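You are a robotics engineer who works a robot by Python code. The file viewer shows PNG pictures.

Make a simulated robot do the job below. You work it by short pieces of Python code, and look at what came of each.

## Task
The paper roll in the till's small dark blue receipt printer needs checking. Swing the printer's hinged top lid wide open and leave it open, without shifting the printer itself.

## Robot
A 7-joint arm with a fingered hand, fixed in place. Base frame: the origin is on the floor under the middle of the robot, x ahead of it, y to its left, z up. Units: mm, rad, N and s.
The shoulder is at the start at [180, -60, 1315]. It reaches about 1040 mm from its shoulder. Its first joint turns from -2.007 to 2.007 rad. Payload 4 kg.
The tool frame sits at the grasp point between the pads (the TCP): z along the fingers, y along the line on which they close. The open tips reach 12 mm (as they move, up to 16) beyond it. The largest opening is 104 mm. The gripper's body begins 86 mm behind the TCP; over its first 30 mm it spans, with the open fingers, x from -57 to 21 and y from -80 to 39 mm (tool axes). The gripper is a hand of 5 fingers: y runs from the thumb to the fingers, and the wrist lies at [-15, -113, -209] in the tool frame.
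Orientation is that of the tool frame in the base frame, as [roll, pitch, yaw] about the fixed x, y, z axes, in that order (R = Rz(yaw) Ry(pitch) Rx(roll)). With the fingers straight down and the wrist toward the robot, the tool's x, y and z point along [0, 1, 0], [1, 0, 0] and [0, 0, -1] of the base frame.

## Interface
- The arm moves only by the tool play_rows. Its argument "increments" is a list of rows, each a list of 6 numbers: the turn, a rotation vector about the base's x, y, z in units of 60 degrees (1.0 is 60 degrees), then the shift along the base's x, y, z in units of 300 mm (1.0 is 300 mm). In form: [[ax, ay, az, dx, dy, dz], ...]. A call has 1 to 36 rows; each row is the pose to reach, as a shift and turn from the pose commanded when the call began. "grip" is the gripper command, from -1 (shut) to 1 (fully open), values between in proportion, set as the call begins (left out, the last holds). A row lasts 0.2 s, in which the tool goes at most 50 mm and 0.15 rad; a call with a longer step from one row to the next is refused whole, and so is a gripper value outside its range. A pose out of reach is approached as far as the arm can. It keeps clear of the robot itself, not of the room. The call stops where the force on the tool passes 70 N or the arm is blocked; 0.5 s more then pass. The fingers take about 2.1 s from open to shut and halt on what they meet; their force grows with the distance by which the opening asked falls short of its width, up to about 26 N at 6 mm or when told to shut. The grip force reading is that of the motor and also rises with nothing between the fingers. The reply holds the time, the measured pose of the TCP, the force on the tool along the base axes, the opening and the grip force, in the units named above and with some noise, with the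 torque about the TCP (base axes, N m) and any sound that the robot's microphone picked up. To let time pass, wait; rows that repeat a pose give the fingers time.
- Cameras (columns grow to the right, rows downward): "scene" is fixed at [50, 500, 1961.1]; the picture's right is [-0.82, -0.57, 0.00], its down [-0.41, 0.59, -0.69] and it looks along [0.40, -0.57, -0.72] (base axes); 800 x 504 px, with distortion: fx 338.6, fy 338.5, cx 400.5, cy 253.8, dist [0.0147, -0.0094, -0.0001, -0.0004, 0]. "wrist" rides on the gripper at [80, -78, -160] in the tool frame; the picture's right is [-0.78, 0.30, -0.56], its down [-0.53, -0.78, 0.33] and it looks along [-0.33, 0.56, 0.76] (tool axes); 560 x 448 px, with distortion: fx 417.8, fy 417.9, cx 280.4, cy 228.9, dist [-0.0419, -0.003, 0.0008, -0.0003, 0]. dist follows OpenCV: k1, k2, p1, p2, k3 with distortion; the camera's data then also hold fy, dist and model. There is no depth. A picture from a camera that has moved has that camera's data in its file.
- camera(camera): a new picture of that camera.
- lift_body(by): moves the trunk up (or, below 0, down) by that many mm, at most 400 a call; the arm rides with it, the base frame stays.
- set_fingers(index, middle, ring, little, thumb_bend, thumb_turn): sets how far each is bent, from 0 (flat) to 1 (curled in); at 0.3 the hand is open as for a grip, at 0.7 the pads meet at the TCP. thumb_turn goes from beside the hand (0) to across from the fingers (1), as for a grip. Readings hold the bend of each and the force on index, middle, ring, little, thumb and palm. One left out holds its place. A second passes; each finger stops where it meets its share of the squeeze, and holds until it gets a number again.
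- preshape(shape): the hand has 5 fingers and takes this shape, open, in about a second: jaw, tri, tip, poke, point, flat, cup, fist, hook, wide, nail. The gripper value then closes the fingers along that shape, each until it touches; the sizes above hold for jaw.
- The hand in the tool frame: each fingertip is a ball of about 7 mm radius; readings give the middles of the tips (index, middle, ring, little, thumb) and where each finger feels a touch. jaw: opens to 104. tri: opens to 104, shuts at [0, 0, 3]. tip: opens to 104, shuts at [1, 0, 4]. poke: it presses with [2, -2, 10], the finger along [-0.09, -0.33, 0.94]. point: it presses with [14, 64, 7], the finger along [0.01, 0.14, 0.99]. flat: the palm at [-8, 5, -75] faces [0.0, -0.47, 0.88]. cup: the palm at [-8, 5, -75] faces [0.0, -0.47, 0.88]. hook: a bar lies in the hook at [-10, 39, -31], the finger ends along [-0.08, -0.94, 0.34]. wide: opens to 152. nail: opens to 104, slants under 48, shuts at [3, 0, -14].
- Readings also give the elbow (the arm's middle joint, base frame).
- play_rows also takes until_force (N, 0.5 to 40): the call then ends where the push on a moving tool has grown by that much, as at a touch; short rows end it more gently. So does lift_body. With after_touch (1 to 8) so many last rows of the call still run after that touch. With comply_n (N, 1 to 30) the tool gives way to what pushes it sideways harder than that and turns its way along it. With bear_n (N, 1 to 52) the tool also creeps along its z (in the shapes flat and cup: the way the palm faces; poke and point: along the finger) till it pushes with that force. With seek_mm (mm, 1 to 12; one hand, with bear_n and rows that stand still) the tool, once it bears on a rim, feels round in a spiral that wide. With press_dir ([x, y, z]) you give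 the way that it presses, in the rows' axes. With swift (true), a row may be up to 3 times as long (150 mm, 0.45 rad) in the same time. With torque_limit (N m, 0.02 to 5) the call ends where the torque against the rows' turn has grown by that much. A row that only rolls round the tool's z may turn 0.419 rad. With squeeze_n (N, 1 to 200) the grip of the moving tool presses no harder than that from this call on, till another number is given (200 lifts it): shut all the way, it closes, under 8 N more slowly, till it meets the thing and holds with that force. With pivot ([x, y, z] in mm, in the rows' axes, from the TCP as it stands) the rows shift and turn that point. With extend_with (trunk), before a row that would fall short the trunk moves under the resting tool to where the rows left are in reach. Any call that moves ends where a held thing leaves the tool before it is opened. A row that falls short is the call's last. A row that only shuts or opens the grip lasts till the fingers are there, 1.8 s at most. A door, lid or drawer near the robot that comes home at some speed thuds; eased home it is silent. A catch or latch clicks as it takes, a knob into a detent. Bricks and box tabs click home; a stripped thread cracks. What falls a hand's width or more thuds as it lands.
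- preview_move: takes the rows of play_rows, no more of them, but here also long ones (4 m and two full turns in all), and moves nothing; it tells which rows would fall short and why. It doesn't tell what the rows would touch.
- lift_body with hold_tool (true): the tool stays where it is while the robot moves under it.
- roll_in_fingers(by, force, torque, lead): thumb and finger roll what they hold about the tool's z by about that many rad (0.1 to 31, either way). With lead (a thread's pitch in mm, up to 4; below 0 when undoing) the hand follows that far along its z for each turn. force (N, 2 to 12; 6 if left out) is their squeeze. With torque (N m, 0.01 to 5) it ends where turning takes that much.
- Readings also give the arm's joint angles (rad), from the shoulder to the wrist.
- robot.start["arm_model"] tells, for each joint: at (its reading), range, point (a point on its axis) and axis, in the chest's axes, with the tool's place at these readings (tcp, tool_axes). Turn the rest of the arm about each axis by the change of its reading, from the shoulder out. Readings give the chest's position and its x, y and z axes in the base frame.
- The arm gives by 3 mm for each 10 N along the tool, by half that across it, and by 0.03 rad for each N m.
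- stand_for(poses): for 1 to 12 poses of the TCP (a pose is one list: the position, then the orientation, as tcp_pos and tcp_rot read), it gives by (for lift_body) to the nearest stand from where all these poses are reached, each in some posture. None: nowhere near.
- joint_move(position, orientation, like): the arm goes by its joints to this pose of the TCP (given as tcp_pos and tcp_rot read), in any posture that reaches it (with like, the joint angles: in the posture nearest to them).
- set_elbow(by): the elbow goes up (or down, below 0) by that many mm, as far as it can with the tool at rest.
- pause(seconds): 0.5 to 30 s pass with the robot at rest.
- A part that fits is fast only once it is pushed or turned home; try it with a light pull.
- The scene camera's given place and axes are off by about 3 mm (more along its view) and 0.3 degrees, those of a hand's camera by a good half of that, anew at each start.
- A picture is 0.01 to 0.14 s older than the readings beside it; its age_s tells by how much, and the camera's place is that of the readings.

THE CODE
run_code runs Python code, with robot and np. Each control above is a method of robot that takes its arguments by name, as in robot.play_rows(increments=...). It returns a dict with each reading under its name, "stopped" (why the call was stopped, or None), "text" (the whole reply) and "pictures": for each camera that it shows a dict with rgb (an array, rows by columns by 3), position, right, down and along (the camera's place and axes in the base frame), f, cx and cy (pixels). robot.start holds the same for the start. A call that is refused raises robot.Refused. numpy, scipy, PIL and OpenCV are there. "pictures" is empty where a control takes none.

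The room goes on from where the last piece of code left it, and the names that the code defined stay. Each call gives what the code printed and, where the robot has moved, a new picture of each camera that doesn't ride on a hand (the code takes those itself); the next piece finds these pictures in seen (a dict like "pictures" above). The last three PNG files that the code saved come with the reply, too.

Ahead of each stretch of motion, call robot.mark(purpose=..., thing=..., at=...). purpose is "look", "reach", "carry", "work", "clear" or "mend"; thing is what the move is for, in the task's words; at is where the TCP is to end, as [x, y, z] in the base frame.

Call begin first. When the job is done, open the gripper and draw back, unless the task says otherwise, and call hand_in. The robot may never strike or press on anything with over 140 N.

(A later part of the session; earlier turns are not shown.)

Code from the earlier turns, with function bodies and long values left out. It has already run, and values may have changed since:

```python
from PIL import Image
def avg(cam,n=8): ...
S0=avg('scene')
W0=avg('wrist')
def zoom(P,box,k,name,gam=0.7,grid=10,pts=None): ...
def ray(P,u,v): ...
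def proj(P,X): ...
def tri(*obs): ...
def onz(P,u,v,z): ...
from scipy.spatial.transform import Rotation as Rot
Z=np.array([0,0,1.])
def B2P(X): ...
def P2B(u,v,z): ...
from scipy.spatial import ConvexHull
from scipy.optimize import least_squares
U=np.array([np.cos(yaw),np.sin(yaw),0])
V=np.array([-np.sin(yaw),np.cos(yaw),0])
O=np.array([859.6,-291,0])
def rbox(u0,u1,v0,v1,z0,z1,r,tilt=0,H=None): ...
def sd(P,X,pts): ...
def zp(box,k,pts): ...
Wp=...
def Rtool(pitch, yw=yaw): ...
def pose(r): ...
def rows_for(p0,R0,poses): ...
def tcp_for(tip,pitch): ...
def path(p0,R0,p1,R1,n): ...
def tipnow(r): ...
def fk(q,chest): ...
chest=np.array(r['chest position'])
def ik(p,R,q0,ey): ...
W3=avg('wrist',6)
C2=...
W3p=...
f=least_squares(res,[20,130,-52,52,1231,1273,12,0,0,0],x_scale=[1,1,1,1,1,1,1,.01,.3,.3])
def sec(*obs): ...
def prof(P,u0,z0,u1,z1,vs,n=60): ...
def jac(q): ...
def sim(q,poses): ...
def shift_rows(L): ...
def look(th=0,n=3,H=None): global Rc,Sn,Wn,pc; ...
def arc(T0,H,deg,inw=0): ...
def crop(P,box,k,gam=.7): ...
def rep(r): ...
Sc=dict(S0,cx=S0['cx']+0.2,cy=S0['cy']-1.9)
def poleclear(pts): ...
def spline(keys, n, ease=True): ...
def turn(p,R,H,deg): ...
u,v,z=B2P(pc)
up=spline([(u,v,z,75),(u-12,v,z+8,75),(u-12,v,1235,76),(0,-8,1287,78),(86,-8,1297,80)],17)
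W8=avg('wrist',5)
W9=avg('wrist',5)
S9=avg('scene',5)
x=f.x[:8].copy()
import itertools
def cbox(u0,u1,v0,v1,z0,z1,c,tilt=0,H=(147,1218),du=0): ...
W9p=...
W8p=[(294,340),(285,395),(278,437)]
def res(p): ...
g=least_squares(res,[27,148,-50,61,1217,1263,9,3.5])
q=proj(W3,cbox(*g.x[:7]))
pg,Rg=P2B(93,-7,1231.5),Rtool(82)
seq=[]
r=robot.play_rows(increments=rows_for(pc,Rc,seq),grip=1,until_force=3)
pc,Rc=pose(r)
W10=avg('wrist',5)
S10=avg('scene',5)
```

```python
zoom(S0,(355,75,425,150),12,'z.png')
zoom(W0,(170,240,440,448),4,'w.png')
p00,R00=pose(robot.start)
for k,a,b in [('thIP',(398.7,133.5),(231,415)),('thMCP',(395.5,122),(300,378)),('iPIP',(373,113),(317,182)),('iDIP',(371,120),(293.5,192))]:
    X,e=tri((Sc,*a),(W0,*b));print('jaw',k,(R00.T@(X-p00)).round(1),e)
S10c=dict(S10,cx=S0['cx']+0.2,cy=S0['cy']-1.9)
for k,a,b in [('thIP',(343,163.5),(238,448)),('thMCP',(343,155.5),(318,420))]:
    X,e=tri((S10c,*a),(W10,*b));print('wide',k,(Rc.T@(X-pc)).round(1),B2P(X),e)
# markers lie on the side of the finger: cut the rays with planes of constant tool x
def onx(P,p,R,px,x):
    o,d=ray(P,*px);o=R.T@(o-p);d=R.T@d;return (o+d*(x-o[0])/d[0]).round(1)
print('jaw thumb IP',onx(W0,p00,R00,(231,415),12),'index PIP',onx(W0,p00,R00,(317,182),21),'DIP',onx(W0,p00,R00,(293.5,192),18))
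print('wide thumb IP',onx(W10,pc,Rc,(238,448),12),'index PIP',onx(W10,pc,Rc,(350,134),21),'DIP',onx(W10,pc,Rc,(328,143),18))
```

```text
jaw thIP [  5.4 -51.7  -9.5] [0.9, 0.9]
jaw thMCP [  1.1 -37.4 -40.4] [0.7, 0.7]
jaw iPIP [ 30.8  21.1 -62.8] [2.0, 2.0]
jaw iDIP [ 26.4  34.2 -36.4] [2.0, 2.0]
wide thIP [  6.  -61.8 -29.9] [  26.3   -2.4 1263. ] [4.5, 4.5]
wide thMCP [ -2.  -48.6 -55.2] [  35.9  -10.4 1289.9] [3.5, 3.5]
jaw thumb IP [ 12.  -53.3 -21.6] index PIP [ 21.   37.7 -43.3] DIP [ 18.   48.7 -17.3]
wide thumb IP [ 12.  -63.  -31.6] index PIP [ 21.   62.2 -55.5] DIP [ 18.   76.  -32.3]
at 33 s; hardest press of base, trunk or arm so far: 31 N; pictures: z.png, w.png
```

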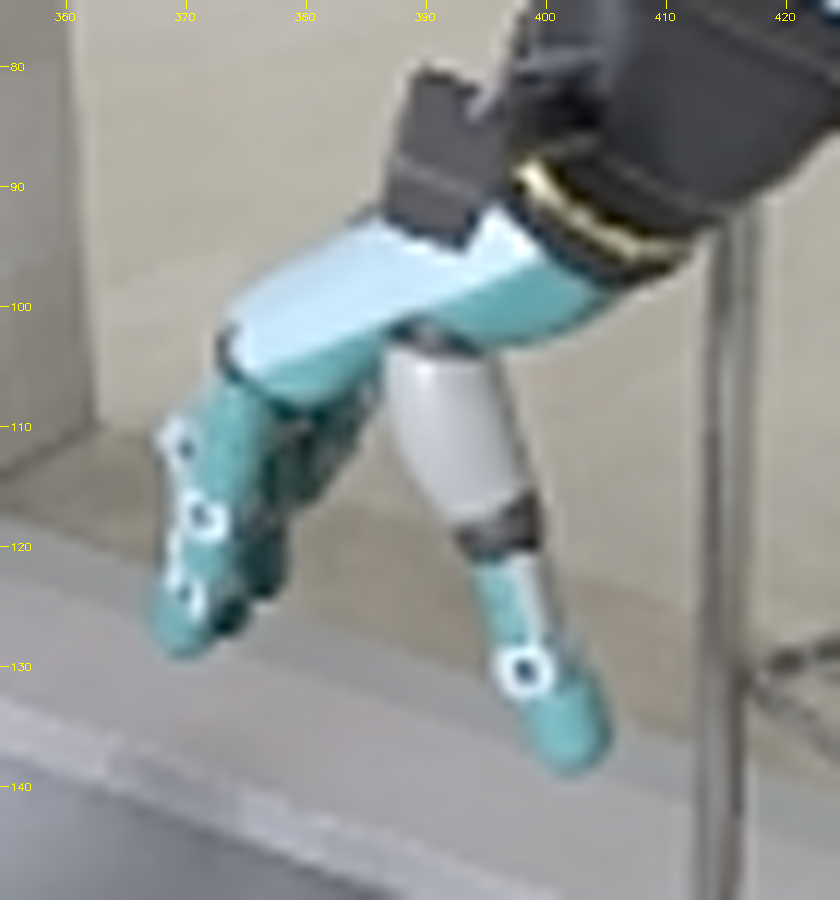

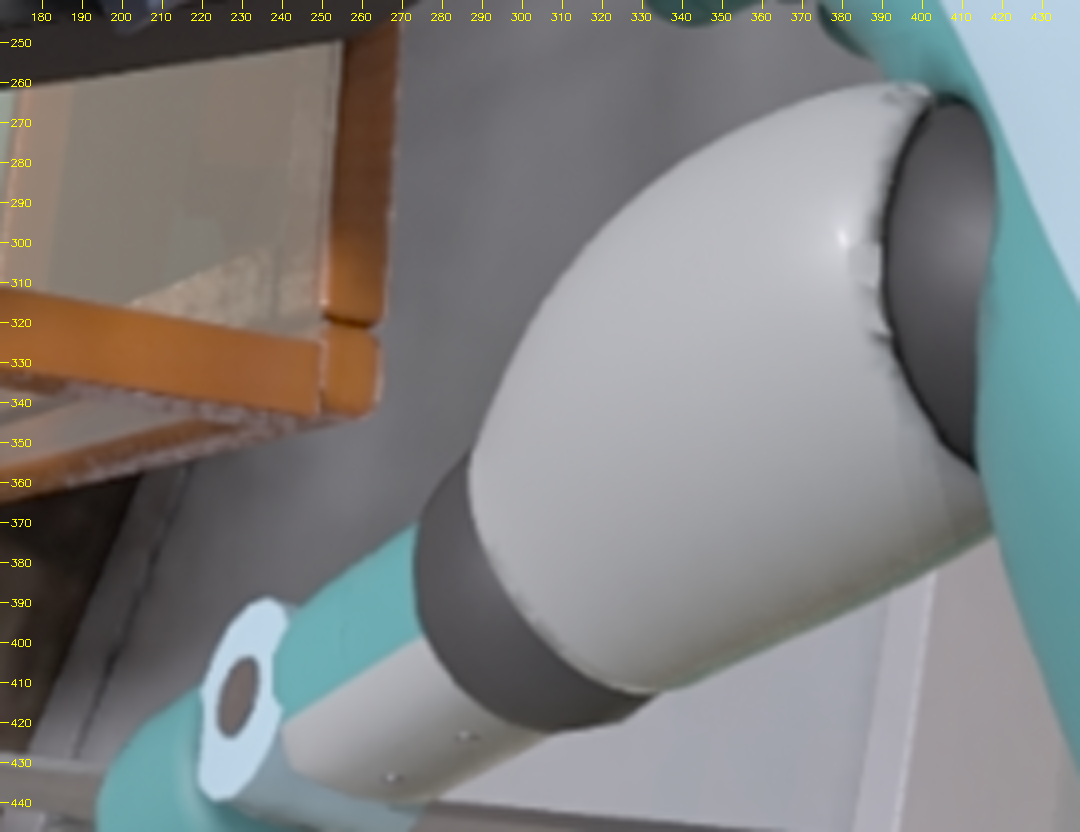

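```python
pg,Rg=P2B(80,-6,1242.5),Rtool(86)
seq=path(pc,Rc,pg,Rg,4)+[turn(pg,Rg,(146,1218),a) for a in range(2,27,2)]
for (q,pts),(p,R) in zip(sim(r['joint angles'],seq),seq):
    print(B2P(p),'cam',B2P(p+R@np.array([80,-78,-160])),q.round(2),pts[3].round(),poleclear(pts))
print(robot.preview_move(increments=rows_for(pc,Rc,seq))['text'])
```

```text
[  89.7   -7.9 1241.9] cam [  -7.9   71.9 1390.9] [ 0.59  0.8   0.41  1.34  2.1  -0.43 -2.18] [ 463. -228. 1584.] 138
[  85.8   -7.1 1242.2] cam [  -8.3   72.7 1393.3] [ 0.6   0.8   0.44  1.34  2.12 -0.46 -2.21] [ 461. -231. 1584.] 135
[  81.8   -6.4 1242.4] cam [  -8.8   73.6 1395.6] [ 0.61  0.81  0.46  1.33  2.15 -0.49 -2.25] [ 460. -234. 1583.] 132
[  80.    -6.  1242.5] cam [  -9.    74.  1396.7] [ 0.62  0.81  0.47  1.33  2.16 -0.51 -2.26] [ 460. -235. 1583.] 131
[  80.9   -6.  1244.8] cam [  -2.6   74.  1402. ] [ 0.64  0.83  0.52  1.29  2.2  -0.57 -2.33] [ 461. -242. 1577.] 123
[  81.9   -6.  1247. ] cam [   3.9   74.  1407. ] [ 0.65  0.85  0.55  1.24  2.24 -0.63 -2.38] [ 464. -247. 1570.] 117
[  82.9   -6.  1249.3] cam [  10.6   74.  1411.9] [ 0.66  0.87  0.58  1.19  2.27 -0.69 -2.44] [ 467. -251. 1563.] 113
[  84.1   -6.  1251.4] cam [  17.4   74.  1416.5] [ 0.66  0.89  0.6   1.14  2.3  -0.75 -2.48] [ 472. -254. 1556.] 110
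[  85.3   -6.  1253.6] cam [  24.4   74.  1420.9] [ 0.65  0.92  0.62  1.09  2.32 -0.81 -2.53] [ 477. -256. 1548.] 110
[  86.5   -6.  1255.7] cam [  31.6   74.  1425. ] [ 0.65  0.94  0.64  1.03  2.35 -0.87 -2.57] [ 482. -257. 1539.] 111
[  87.9   -6.  1257.7] cam [  38.9   74.  1428.9] [ 0.64  0.97  0.65  0.97  2.37 -0.94 -2.61] [ 489. -257. 1530.] 114
[  89.3   -6.  1259.7] cam [  46.3   74.  1432.5] [ 0.63  1.    0.67  0.9   2.38 -1.   -2.65] [ 496. -256. 1520.] 119
[  90.8   -6.  1261.7] cam [  53.8   74.  1435.8] [ 0.61  1.03  0.67  0.82  2.4  -1.07 -2.68] [ 505. -254. 1508.] 126
[  92.4   -6.  1263.6] cam [  61.5   74.  1438.9] [ 0.59  1.06  0.68  0.73  2.41 -1.15 -2.72] [ 515. -250. 1495.] 133
[  94.    -6.  1265.4] cam [  69.2   74.  1441.7] [ 0.56  1.1   0.68  0.62  2.42 -1.23 -2.77] [ 526. -245. 1479.] 143
[  95.7   -6.  1267.2] cam [  77.1   74.  1444.3] [ 0.52  1.16  0.69  0.47  2.43 -1.32 -2.82] [ 541. -234. 1457.] 158
[  97.4   -6.  1269. ] cam [  85.    74.  1446.5] [ 0.35  1.36  0.67 -0.06  2.42 -1.58 -3.01] [ 584. -181. 1374.] 202
every row is in reach
fingertips at the last pose, as now bent (base frame): [[1015.0, -381.0, 1253.0], [1007.0, -396.0, 1251.0], [1000.0, -412.0, 1255.0], [993.0, -427.0, 1276.0], [880.0, -308.0, 1316.0]]
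at 33 s; hardest press of base, trunk or arm so far: 31 N; pictures: scene
```

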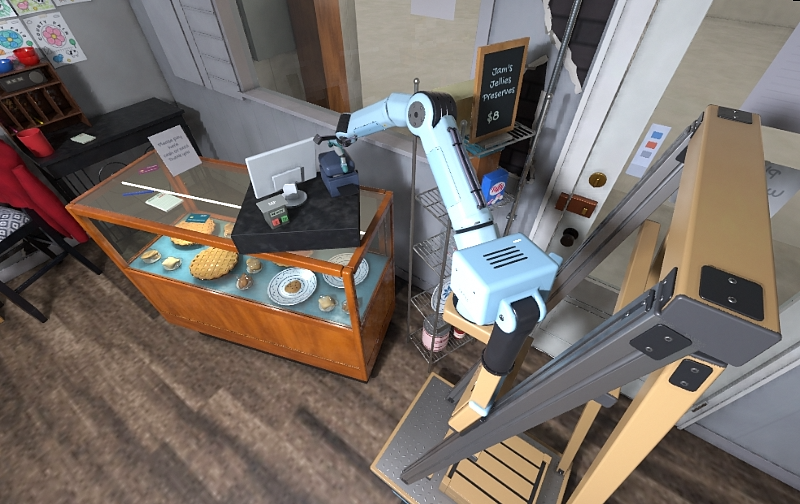

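```python
robot.mark(purpose='reach',thing="printer's top lid",at=pg.round().tolist())
r=robot.play_rows(increments=rows_for(pc,Rc,path(pc,Rc,pg,Rg,5)+[(pg,Rg)]),until_force=4); rep(r)
pc,Rc=pose(r);q=np.array(r['joint angles'])
for ey in (-220,-200,-180,-160,-140,-120):
    q,pts,e=ik(pc,Rc,q,ey);o=sim(q,[turn(pc,Rc,(146,1218),a) for a in range(2,23,2)])
    print(ey,q.round(2),pts[3].round(),'min clear',min(poleclear(p) for _,p in o),o[-1][0].round(2))
```

```text
t 34.9 tip [ 162.2   -0.  1264. ] tcp [  80.7   -5.6 1242.8] F(u,v,z) [ 1.04 -0.78  1.  ]  tqV -0.019 ff [0.7, 0.9, 0.0, 0.0, 0.1, 0.1] tipTool [5.7, 82.8, -15.2] elbow [459.4, -232.1, 1586.7]
touch [array([ 159.3,   -0.4, 1257.9]), array([ 159.4,  -16.9, 1258.6]), None, None, None]
stopped: None []
-220 [ 0.56  0.79  0.37  1.33  2.25 -0.47 -2.31] [ 465. -220. 1587.] min clear 122 [ 0.54  1.09  0.6   0.62  2.5  -1.21 -2.78]
-200 [ 0.48  0.77  0.24  1.33  2.42 -0.42 -2.41] [ 471. -200. 1592.] min clear 139 [ 0.5   1.07  0.46  0.62  2.63 -1.19 -2.82]
-180 [ 0.4   0.76  0.1   1.33  2.62 -0.38 -2.54] [ 478. -180. 1594.] min clear 158 [ 0.46  1.06  0.31  0.62  2.78 -1.17 -2.87]
-160 [ 0.32  0.76 -0.04  1.33  2.85 -0.36 -2.71] [ 485. -160. 1595.] min clear 178 [ 0.41  1.05  0.12  0.62  2.96 -1.15 -2.92]
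-140 [ 0.23  0.77 -0.19  1.33  3.1  -0.35 -2.89] [ 492. -140. 1593.] min clear 192 [ 0.34  1.05 -0.08  0.62  3.16 -1.15 -2.99]
-120 [ 0.15  0.78 -0.33  1.33  3.36 -0.35 -3.09] [ 500. -120. 1589.] min clear 206 [ 0.28  1.06 -0.3   0.62  3.37 -1.16 -3.05]
at 35 s; hardest press of base, trunk or arm so far: 31 N; pictures: scene
```

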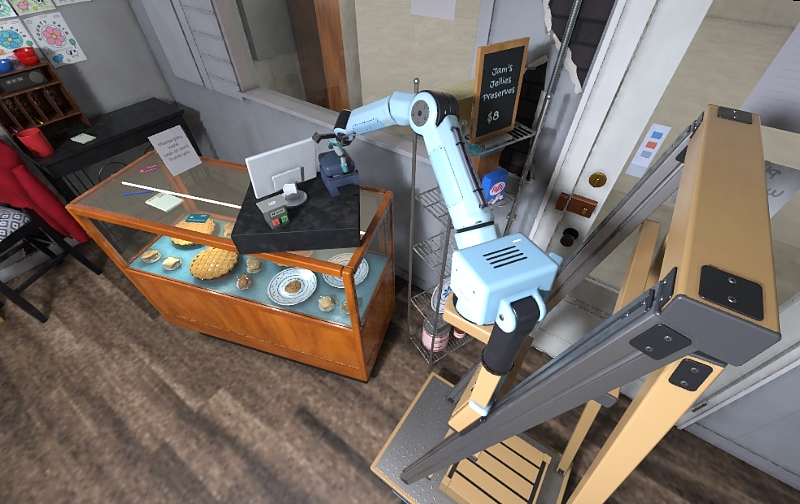

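```python
r=robot.set_elbow(by=6); rep(r); print(r['joint angles'])
pc,Rc=pose(r);u,v,z=B2P(pc)
seq=[(P2B(a,-5.5,b),Rtool(86)) for a,b in [((u+85.5)/2,z),(85.3,z-1),(85.5,z-3),(85.5,z-5),(85.5,z-7),(85.5,1234.5),(85.5,1233.5),(85.5,1233.5),(85.5,1233.5)]]
robot.mark(purpose='reach',thing="printer's top lid",at=seq[-1][0].round().tolist())
r=robot.play_rows(increments=rows_for(pc,Rc,seq),until_force=3); rep(r)
pc,Rc=pose(r);print([B2P(pc+Rc@np.array(t)) for t in r['fingertips']],r['fingertips'])
W11=avg('wrist',5);S11=avg('scene',8)
zoom(W11,(0,0,560,448),2,'w.png',grid=20,pts=proj(W11,cbox(*g.x[:7],du=7.3)))
box=(305,130,375,205);a=crop(S0,box,7);b=crop(S11,box,7)
Image.fromarray(np.hstack([a,b,128+3*(b-a)]).clip(0,255).astype(np.uint8)).save('z.png')
```

```text
t 35.7 tip [ 162.1    0.1 1263.9] tcp [  80.6   -5.4 1242.7] F(u,v,z) [ 3.19 -0.67  0.9 ]  tqV -0.088 ff [1.1, 1.6, 0.0, 0.0, 0.0, 0.0] tipTool [5.7, 82.8, -15.2] elbow [459.8, -226.6, 1587.4]
touch [array([ 158.4,    0.6, 1258.7]), array([ 159.5,  -16.3, 1259.6]), None, None, None]
stopped: None []
[0.585, 0.784, 0.419, 1.346, 2.187, -0.482, -2.258]
t 37.8 tip [ 168.     1.6 1255.1] tcp [  86.4   -3.9 1234.9] F(u,v,z) [-0.02  0.21  0.16] mean tqV -0.045 ff [0.7, 0.1, 0.0, 0.1, 0.0, 0.1] tipTool [5.5, 82.8, -14.5] elbow [467.6, -230.6, 1579.9]
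touch [array([ 159.8,    2.8, 1259.7]), None, None, None, None]
stopped: None []
[array([ 168. ,    1.6, 1255.1]), array([ 168.3,  -14.5, 1253.8]), array([ 168. ,  -32.1, 1257.8]), array([ 161.1,  -48.7, 1277. ]), array([   0.5,   -5. , 1244.4])] [[5.5, 82.8, -14.5], [-10.6, 83.0, -13.1], [-28.2, 82.9, -17.1], [-44.8, 77.4, -36.8], [-1.0, -85.1, -15.5]]
at 38 s; hardest press of base, trunk or arm so far: 31 N; pictures: scene, w.png, z.png
```

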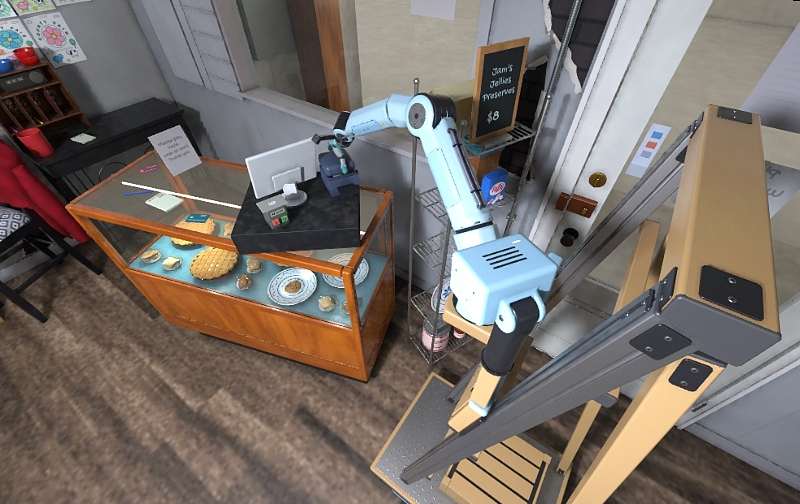

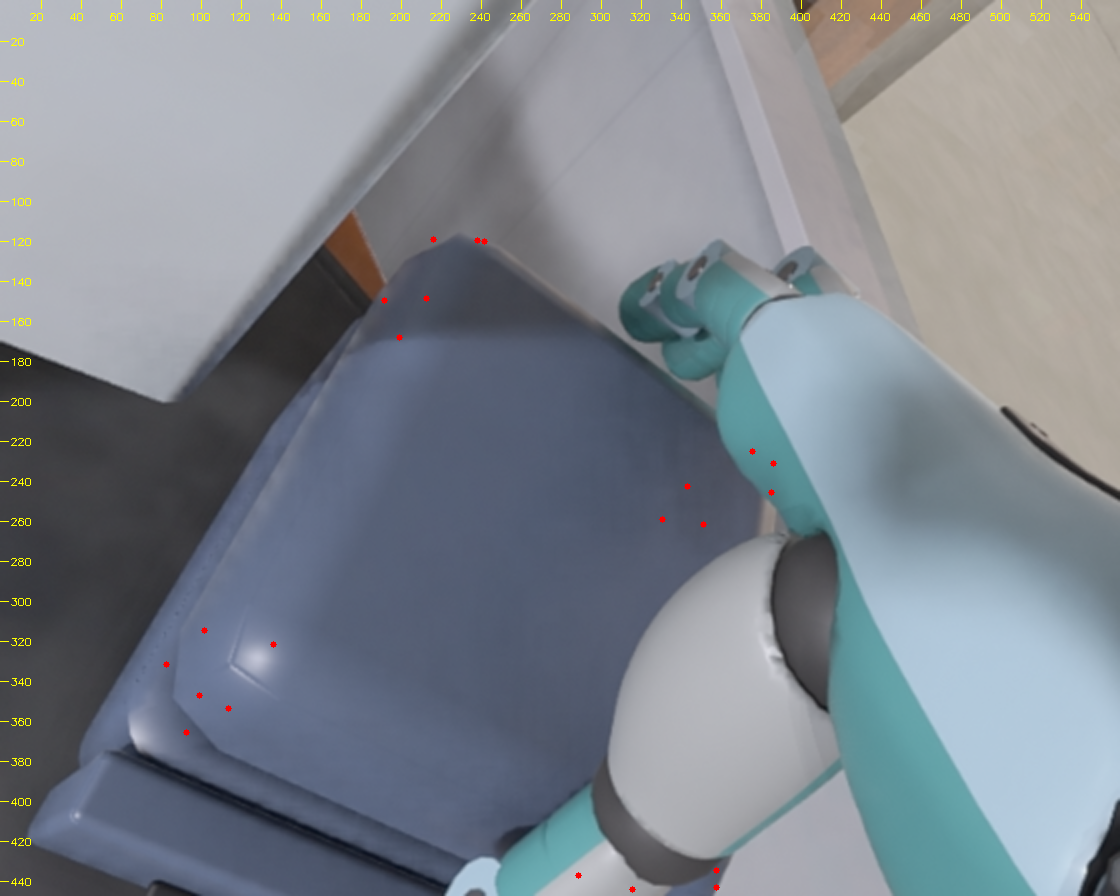

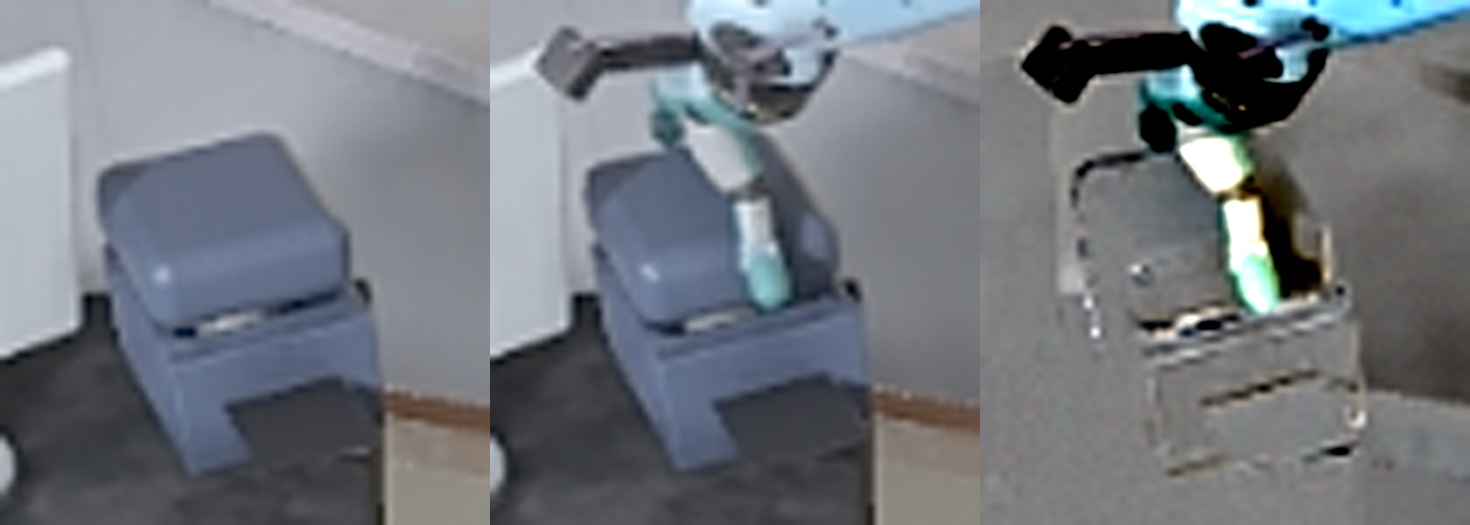

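```python
r=robot.set_elbow(by=13); rep(r); print(r['joint angles'])
pc,Rc=pose(r)
o=sim(r['joint angles'],[turn(pc,Rc,(146,1218),a) for a in range(2,23,2)]);print('min clear',min(poleclear(p) for _,p in o),o[-1][0].round(2))
# opening 128 of 152: some mm short of what the lid allows, so neither side can run far
r=robot.play_rows(increments=[[0]*6]*4,grip=2*128/152-1,squeeze_n=16); rep(r); print(r['grip_width'],r['grip_force'],r['bend'],r['fingertips'])
pc,Rc=pose(r)
W12=avg('wrist',5);S12=avg('scene',5)
zoom(W12,(0,0,560,448),2,'w.png',grid=20,pts=proj(W12,cbox(*g.x[:7],du=7.3)))
```

```text
t 39.1 tip [ 168.8    0.9 1254.3] tcp [  86.4   -4.6 1234.7] F(u,v,z) [0.69 0.41 0.3 ]  tqV -0.009 ff [0.8, 0.0, 0.0, 0.0, 0.0, 0.1] tipTool [5.8, 83.5, -14.1] elbow [479.7, -188.9, 1590.5]
touch [array([ 160.4,    2.4, 1259.4]), None, None, None, None]
stopped: None []
[0.424, 0.777, 0.14, 1.323, 2.557, -0.393, -2.496]
min clear 152 [ 0.47  1.08  0.36  0.6   2.73 -1.18 -2.85]
t 40.7 tip [ 165.7    2.2 1253.8] tcp [  86.6   -3.8 1236.6] F(u,v,z) [1.83 0.07 2.43] mean tqV -0.054 ff [7.2, 4.6, 4.0, 0.1, 9.6, 0.0] tipTool [6.0, 80.1, -11.6] elbow [479.9, -190.4, 1588.7]
touch [array([ 159.3,    3.5, 1259.7]), array([ 159.1,  -14.7, 1252.1]), array([ 159.1,  -32.7, 1259.3]), None, array([  31.2,   -5.4, 1259.3])]
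stopped: None []
143.9 15.9 [0.17, 0.19, 0.16, 0.11, 0.0, 1.0] [[6.0, 80.1, -11.6], [-10.9, 78.3, -9.0], [-27.8, 79.9, -13.0], [-43.9, 70.6, -30.2], [0.7, -75.7, -8.6]]
at 41 s; hardest press of base, trunk or arm so far: 31 N; pictures: scene, w.png
```

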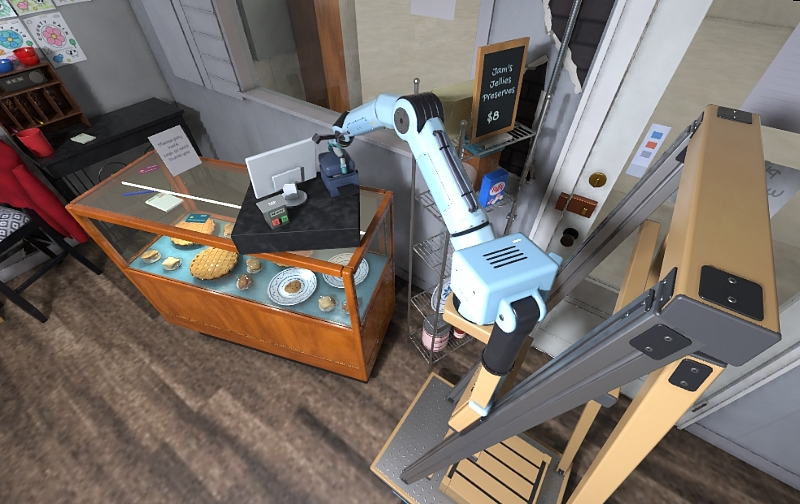

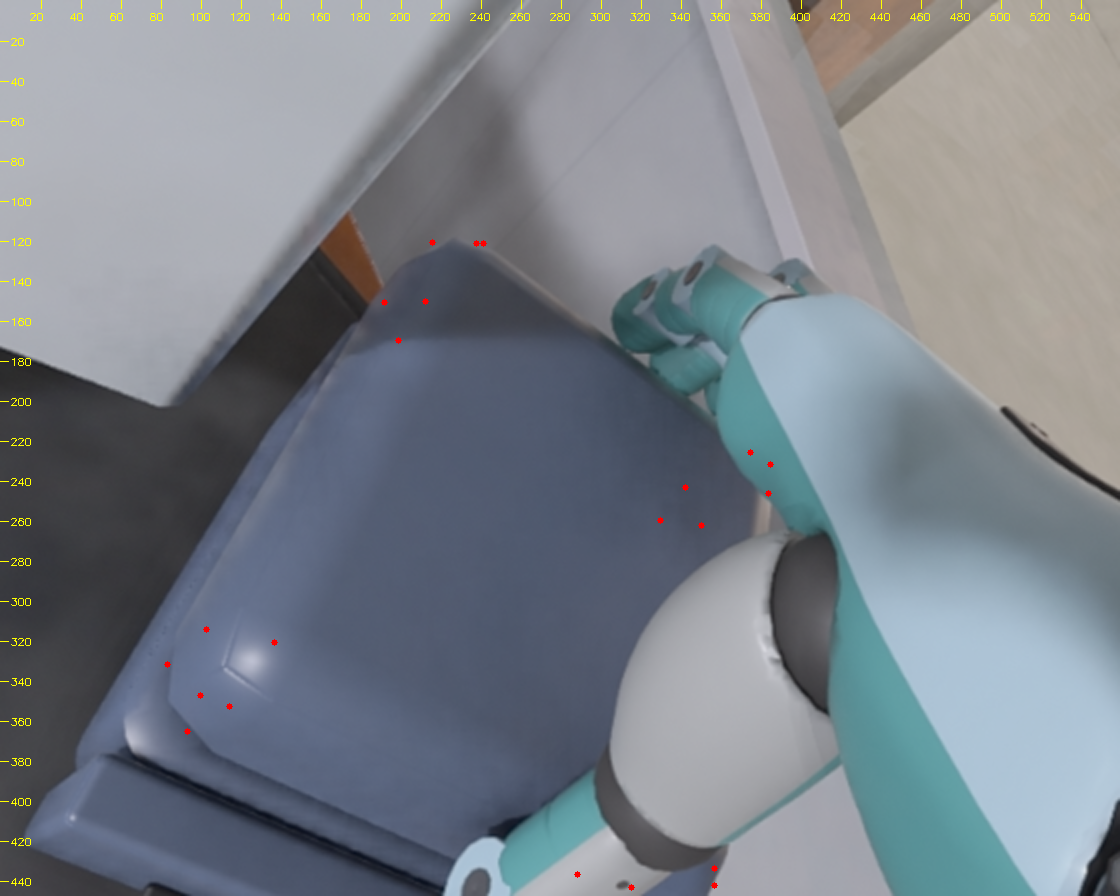

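```python
H=(153,1217)
seq=[turn(pc,Rc,H,a) for a in (.6,1.6,3,4.5,6,7.4,8.5,9,9,9,9)]
robot.mark(purpose='work',thing="printer's top lid",at=seq[-1][0].round().tolist())
r=robot.play_rows(increments=rows_for(pc,Rc,seq),until_force=10); rep(r); print(r['grip_width'],r['grip_force'],r['fingertips'],r['joint angles'])
pc,Rc=pose(r)
W13=avg('wrist',5);S13=avg('scene',8)
bodypts=[tri((W0,*a),(W3,*b))[0]+3*U for a,b in C2.values()][:7]
zoom(W13,(0,0,560,448),2,'w.png',grid=20,pts=np.r_[proj(W13,cbox(*g.x[:7],tilt=np.radians(9),H=(H[0]-6,H[1]),du=6)),proj(W13,bodypts)])
box=(305,130,375,205);a=crop(S0,box,7);b=crop(S13,box,7)
Image.fromarray(np.hstack([a,b,128+3*(b-a)]).clip(0,255).astype(np.uint8)).save('z.png')
```

```text
t 43.4 tip [ 164.2    0.8 1248.3] tcp [  90.8   -5.1 1246.5] F(u,v,z) [2.67 0.61 5.09] mean tqV -0.436 ff [7.3, 4.1, 1.6, 0.1, 9.5, 0.1] tipTool [5.6, 73.1, -7.2] elbow [479.5, -242.0, 1561.2]
touch [array([ 158.8,    2.2, 1257.8]), array([ 158.7,  -15.9, 1246.8]), array([ 158.5,  -31.7, 1252.2]), None, array([  31.8,   -5.8, 1258.7])]
stopped: None []
131.8 16.1 [[5.6, 73.1, -7.2], [-11.2, 73.3, -4.4], [-27.5, 72.8, -9.0], [-44.5, 66.3, -25.3], [-0.9, -67.4, -3.0]] [0.592, 0.878, 0.48, 1.124, 2.429, -0.714, -2.553]
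at 43 s; hardest press of base, trunk or arm so far: 31 N; pictures: scene, w.png, z.png
```

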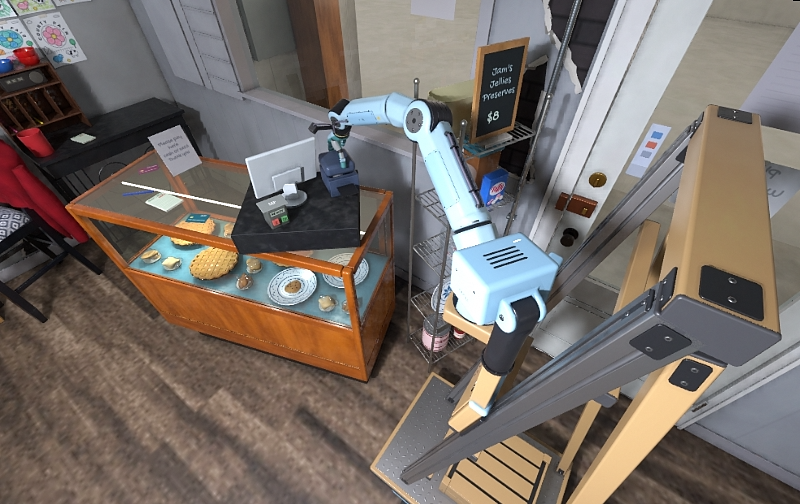

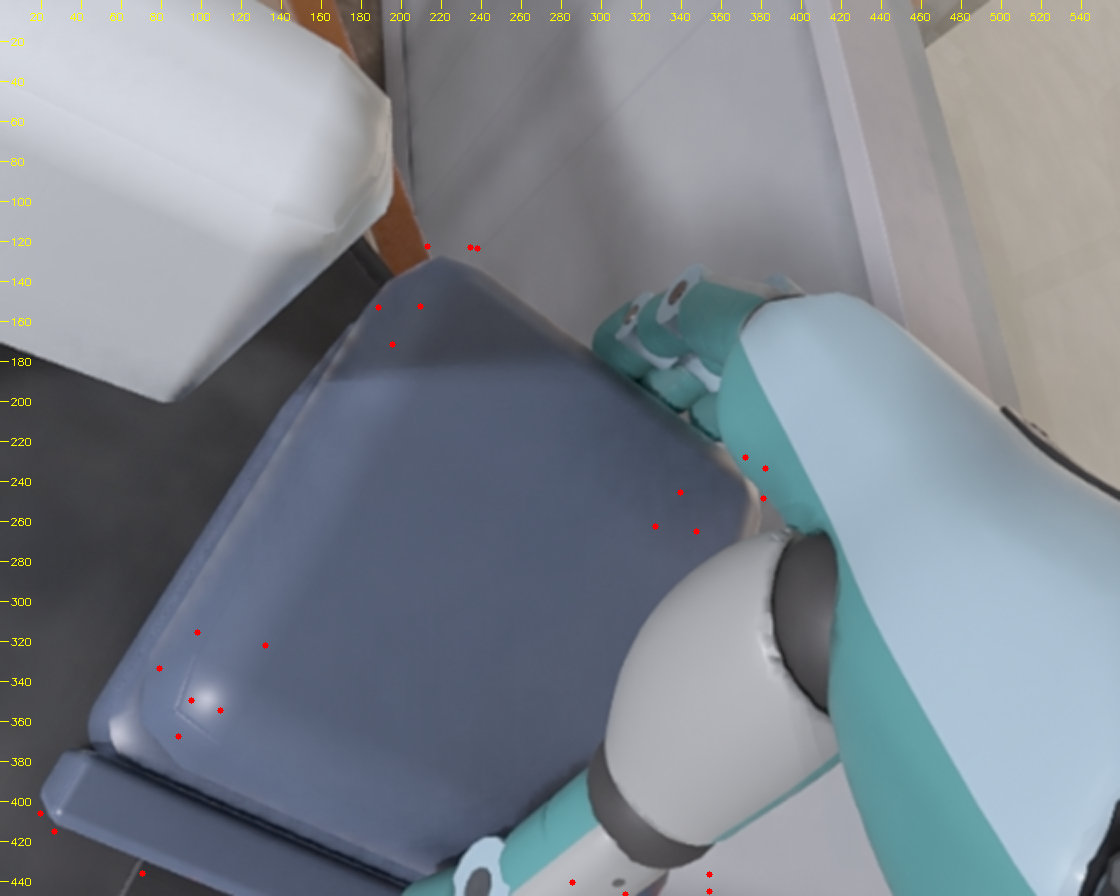

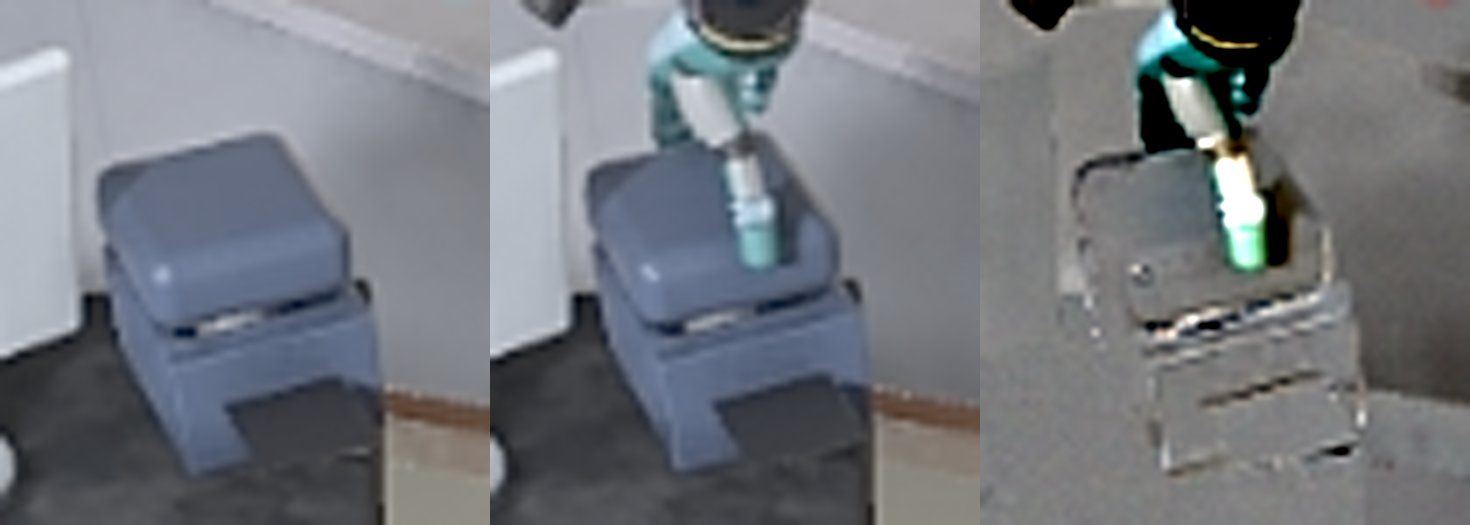

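```python
u,v,z=B2P(pc)
TH=np.array([0,-52,3.])
def tcp_thumb(tu,tz,pitch,v=3): R=Rtool(pitch); return P2B(tu,v,tz)-R@TH,R
pt,Rt=tcp_thumb(24.5,1246,70); print(B2P(pt))
seq=[(pc,Rc),(pc+.5*U,Rc)]+spline([(u,v,z,95),(u-1,v,z+4,90),(u-6,v+3,z+12,81),(*B2P(pt),70)],9)
thumb_open=np.array([0,-78,-10.]);fing_open=np.array([-10,79,-10.])
lift=[(pt+(arc((24.5,1246),(153,1226),a)-(24.5,1246))[0]*U+(arc((24.5,1246),(153,1226),a)-(24.5,1246))[1]*Z,Rt) for a in (10,20,30,45,60)]
for (q,pts),(p,R) in zip(sim(r['joint angles'],seq+lift),seq+lift):
    print(B2P(p),'thumb',B2P(p+R@thumb_open),'fing',B2P(p+R@fing_open),'cam',B2P(p+R@np.array([80,-78,-160])),q.round(2),poleclear(pts))
```

```text
[  72.3    3.  1266.6]
[  90.8   -5.1 1246.5] thumb [  13.8   -5.3 1262.2] fing [ 170.4  -14.8 1250.7] cam [  24.5   74.7 1411.8] [ 0.59  0.89  0.48  1.11  2.43 -0.72 -2.56] 128
[  91.3   -5.1 1246.5] thumb [  14.3   -5.3 1262.2] fing [ 170.9  -14.8 1250.7] cam [  25.    74.7 1411.8] [ 0.59  0.89  0.48  1.1   2.43 -0.72 -2.56] 128
[  90.7   -5.1 1247.2] thumb [  13.6   -5.1 1262.7] fing [ 170.2  -15.1 1251.5] cam [  24.3   74.9 1412.4] [ 0.59  0.89  0.48  1.11  2.43 -0.72 -2.56] 128
[  90.2   -5.1 1249.1] thumb [  12.6   -5.1 1261.4] fing [ 169.5  -15.1 1256.7] cam [  17.    74.9 1411.3] [ 0.59  0.86  0.45  1.16  2.4  -0.65 -2.51] 131
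[  89.2   -4.9 1252. ] thumb [  10.9   -4.9 1259.6] fing [ 167.9  -14.9 1264.3] cam [   6.5   75.1 1409.6] [ 0.57  0.82  0.41  1.23  2.36 -0.56 -2.44] 140
[  87.1   -3.5 1255.7] thumb [   8.5   -3.5 1257.8] fing [ 164.7  -13.5 1273.5] cam [  -6.5   76.5 1407.1] [ 0.54  0.78  0.33  1.31  2.3  -0.45 -2.33] 155
[  84.1   -1.8 1259.2] thumb [   5.6   -1.8 1255.7] fing [ 160.2  -11.8 1282.6] cam [ -20.1   78.2 1403.5] [ 0.47  0.73  0.21  1.39  2.21 -0.33 -2.19] 177
[  80.4   -0.1 1262.2] thumb [   2.3   -0.1 1253.4] fing [ 154.8  -10.1 1290.7] cam [ -33.4   79.9 1399.1] [ 0.34  0.7   0.03  1.46  2.11 -0.2  -2.  ] 207
[  76.5    1.4 1264.6] thumb [  -1.     1.4 1251.3] fing [ 149.2   -8.6 1297.2] cam [ -44.8   81.4 1394.8] [ 0.15  0.69 -0.26  1.52  2.02 -0.05 -1.78] 233
[  73.5    2.6 1266.1] thumb [  -3.5    2.6 1249.9] fing [ 144.8   -7.4 1301.5] cam [ -52.7   82.6 1391.6] [-0.05  0.73 -0.55  1.56  2.04  0.09 -1.66] 235
[  72.3    3.  1266.6] thumb [  -4.4    3.  1249.3] fing [ 143.1   -7.  1303. ] cam [ -55.7   83.  1390.3] [-0.1   0.75 -0.64  1.58  2.1   0.13 -1.67] 236
[  77.8    3.  1288.6] thumb [   1.     3.  1271.3] fing [ 148.6   -7.  1325. ] cam [ -50.3   83.  1412.3] [ 0.03  0.69 -0.44  1.54  1.95  0.02 -1.64] 235
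[  86.9    3.  1309.3] thumb [  10.2    3.  1292.1] fing [ 157.7   -7.  1345.8] cam [ -41.1   83.  1433. ] [ 0.25  0.64 -0.1   1.48  1.87 -0.14 -1.71] 231
[  99.6    3.  1328.2] thumb [  22.8    3.  1310.9] fing [ 170.4   -7.  1364.6] cam [ -28.5   83.  1451.8] [ 0.38  0.65  0.08  1.41  1.96 -0.23 -1.89] 207
[ 124.1    3.  1351.6] thumb [  47.4    3.  1334.3] fing [ 194.9   -7.  1388. ] cam [  -3.9   83.  1475.3] [ 0.48  0.7   0.25  1.28  2.07 -0.34 -2.09] 182
[ 153.9    3.  1367.9] thumb [  77.2    3.  1350.6] fing [ 224.7   -7.  1404.3] cam [  25.9   83.  1491.6] [ 0.53  0.78  0.36  1.1   2.14 -0.44 -2.26] 159
at 43 s; hardest press of base, trunk or arm so far: 31 N; pictures: none, as the robot has not moved
```

```python
seq=[(pc,Rc),(pc+.5*U,Rc)]+spline([(u,v,z,95),(u-1,v,z+4,90),(u-6,v+3,z+12,81),(*B2P(pt),70)],10)+[(pt,Rt)]
robot.mark(purpose='mend',thing="printer's top lid",at=pt.round().tolist())
r=robot.play_rows(increments=rows_for(pc,Rc,seq),grip=2*144/152-1,squeeze_n=3); rep(r); print(r['grip_width'],r['fingertips'],r['joint angles'])
pc,Rc=pose(r);print([B2P(pc+Rc@np.array(t)) for t in r['fingertips']])
W14=avg('wrist',5);S14=avg('scene',8)
def look2(Wn,Sn,th,H=(153,1217),du=3):
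    zoom(Wn,(0,0,560,448),2,'w.png',grid=20,pts=np.r_[proj(Wn,cbox(*g.x[:7],tilt=np.radians(th),H=(H[0]-du,H[1]),du=du)),proj(Wn,np.array(bodypts)+(du-3)*U)])
    box=(300,120,380,205);a=crop(S0,box,6);b=crop(Sn,box,6)
    Image.fromarray(np.hstack([a,b,128+3*(b-a)]).clip(0,255).astype(np.uint8)).save('z.png')
look2(W14,S14,0)
```

```text
t 48.6 tip [ 141.5    9.  1301. ] tcp [  69.9    3.  1265.1] F(u,v,z) [0.28 0.51 0.  ]  tqV -0.009 ff [0.0, 0.1, 0.0, 0.0, 0.0, 0.0] tipTool [6.2, 79.4, -10.7] elbow [493.5, -50.1, 1605.8]
stopped: None []
143.5 [[6.2, 79.4, -10.7], [-11.2, 78.5, -10.1], [-27.2, 80.4, -13.1], [-44.9, 75.1, -34.7], [-0.8, -79.3, -10.6]] [-0.11, 0.745, -0.641, 1.583, 1.988, 0.131, -1.562]
[array([ 141.5,    9. , 1301. ]), array([ 140.9,   -8.4, 1300.1]), array([ 141.7,  -24.4, 1303.5]), array([ 129.6,  -42.2, 1322.1]), array([  -8.5,    2.3, 1249.4])]
at 49 s; hardest press of base, trunk or arm so far: 31 N; pictures: scene, w.png, z.png
```

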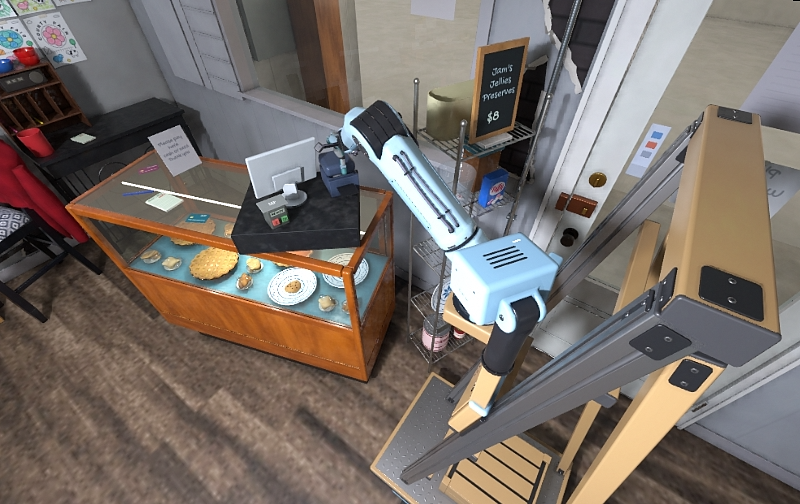

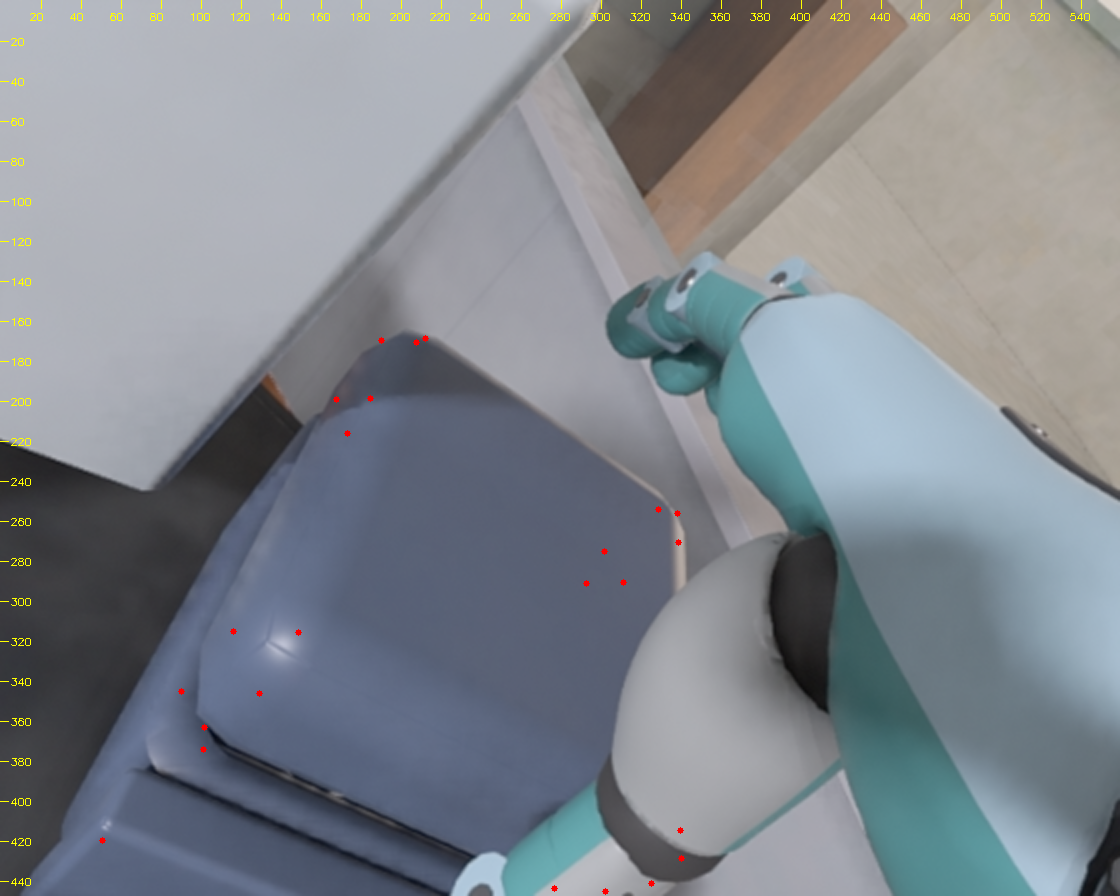

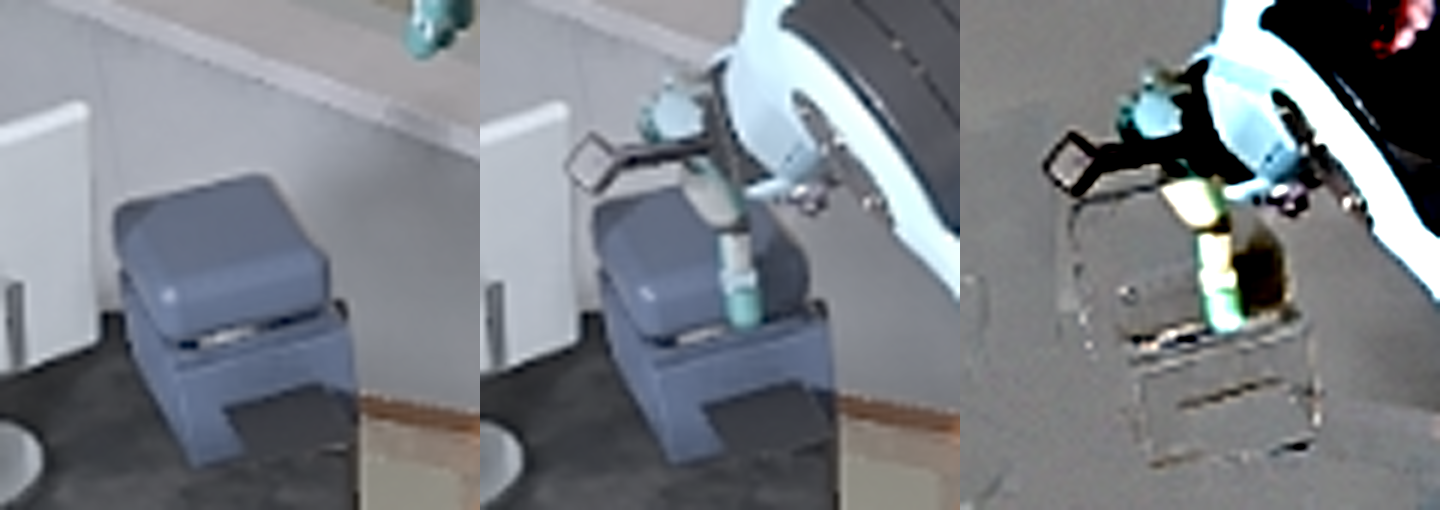

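```python
robot.mark(purpose='reach',thing="printer's top lid",at=pc.round().tolist())
r=robot.set_fingers(thumb_bend=0.41); rep(r); print(r['bend'],r['fingertips'])
pc,Rc=pose(r);print([B2P(pc+Rc@np.array(t)) for t in r['fingertips']])
W15=avg('wrist',5);S15=avg('scene',8);look2(W15,S15,0)
```

```text
t 50.9 tip [ 143.     8.9 1300.8] tcp [  71.3    2.9 1264.9] F(u,v,z) [-0.06 -0.05 -0.14] mean tqV 0.012 ff [0.1, 0.0, 0.0, 0.0, 0.1, 0.0] tipTool [6.2, 79.4, -10.7] elbow [491.2, -50.4, 1604.7]
stopped: None []
[0.17, 0.19, 0.16, 0.03, 0.12, 1.0] [[6.2, 79.4, -10.7], [-11.2, 78.5, -10.1], [-27.2, 80.4, -13.1], [-44.9, 75.1, -34.7], [-11.4, -66.7, -2.7]]
[array([ 143. ,    8.9, 1300.8]), array([ 142.3,   -8.5, 1299.9]), array([ 143.1,  -24.5, 1303.3]), array([ 131. ,  -42.2, 1322. ]), array([   7.4,   -8.3, 1245.8])]
at 51 s; hardest press of base, trunk or arm so far: 31 N; pictures: scene, w.png, z.png
```

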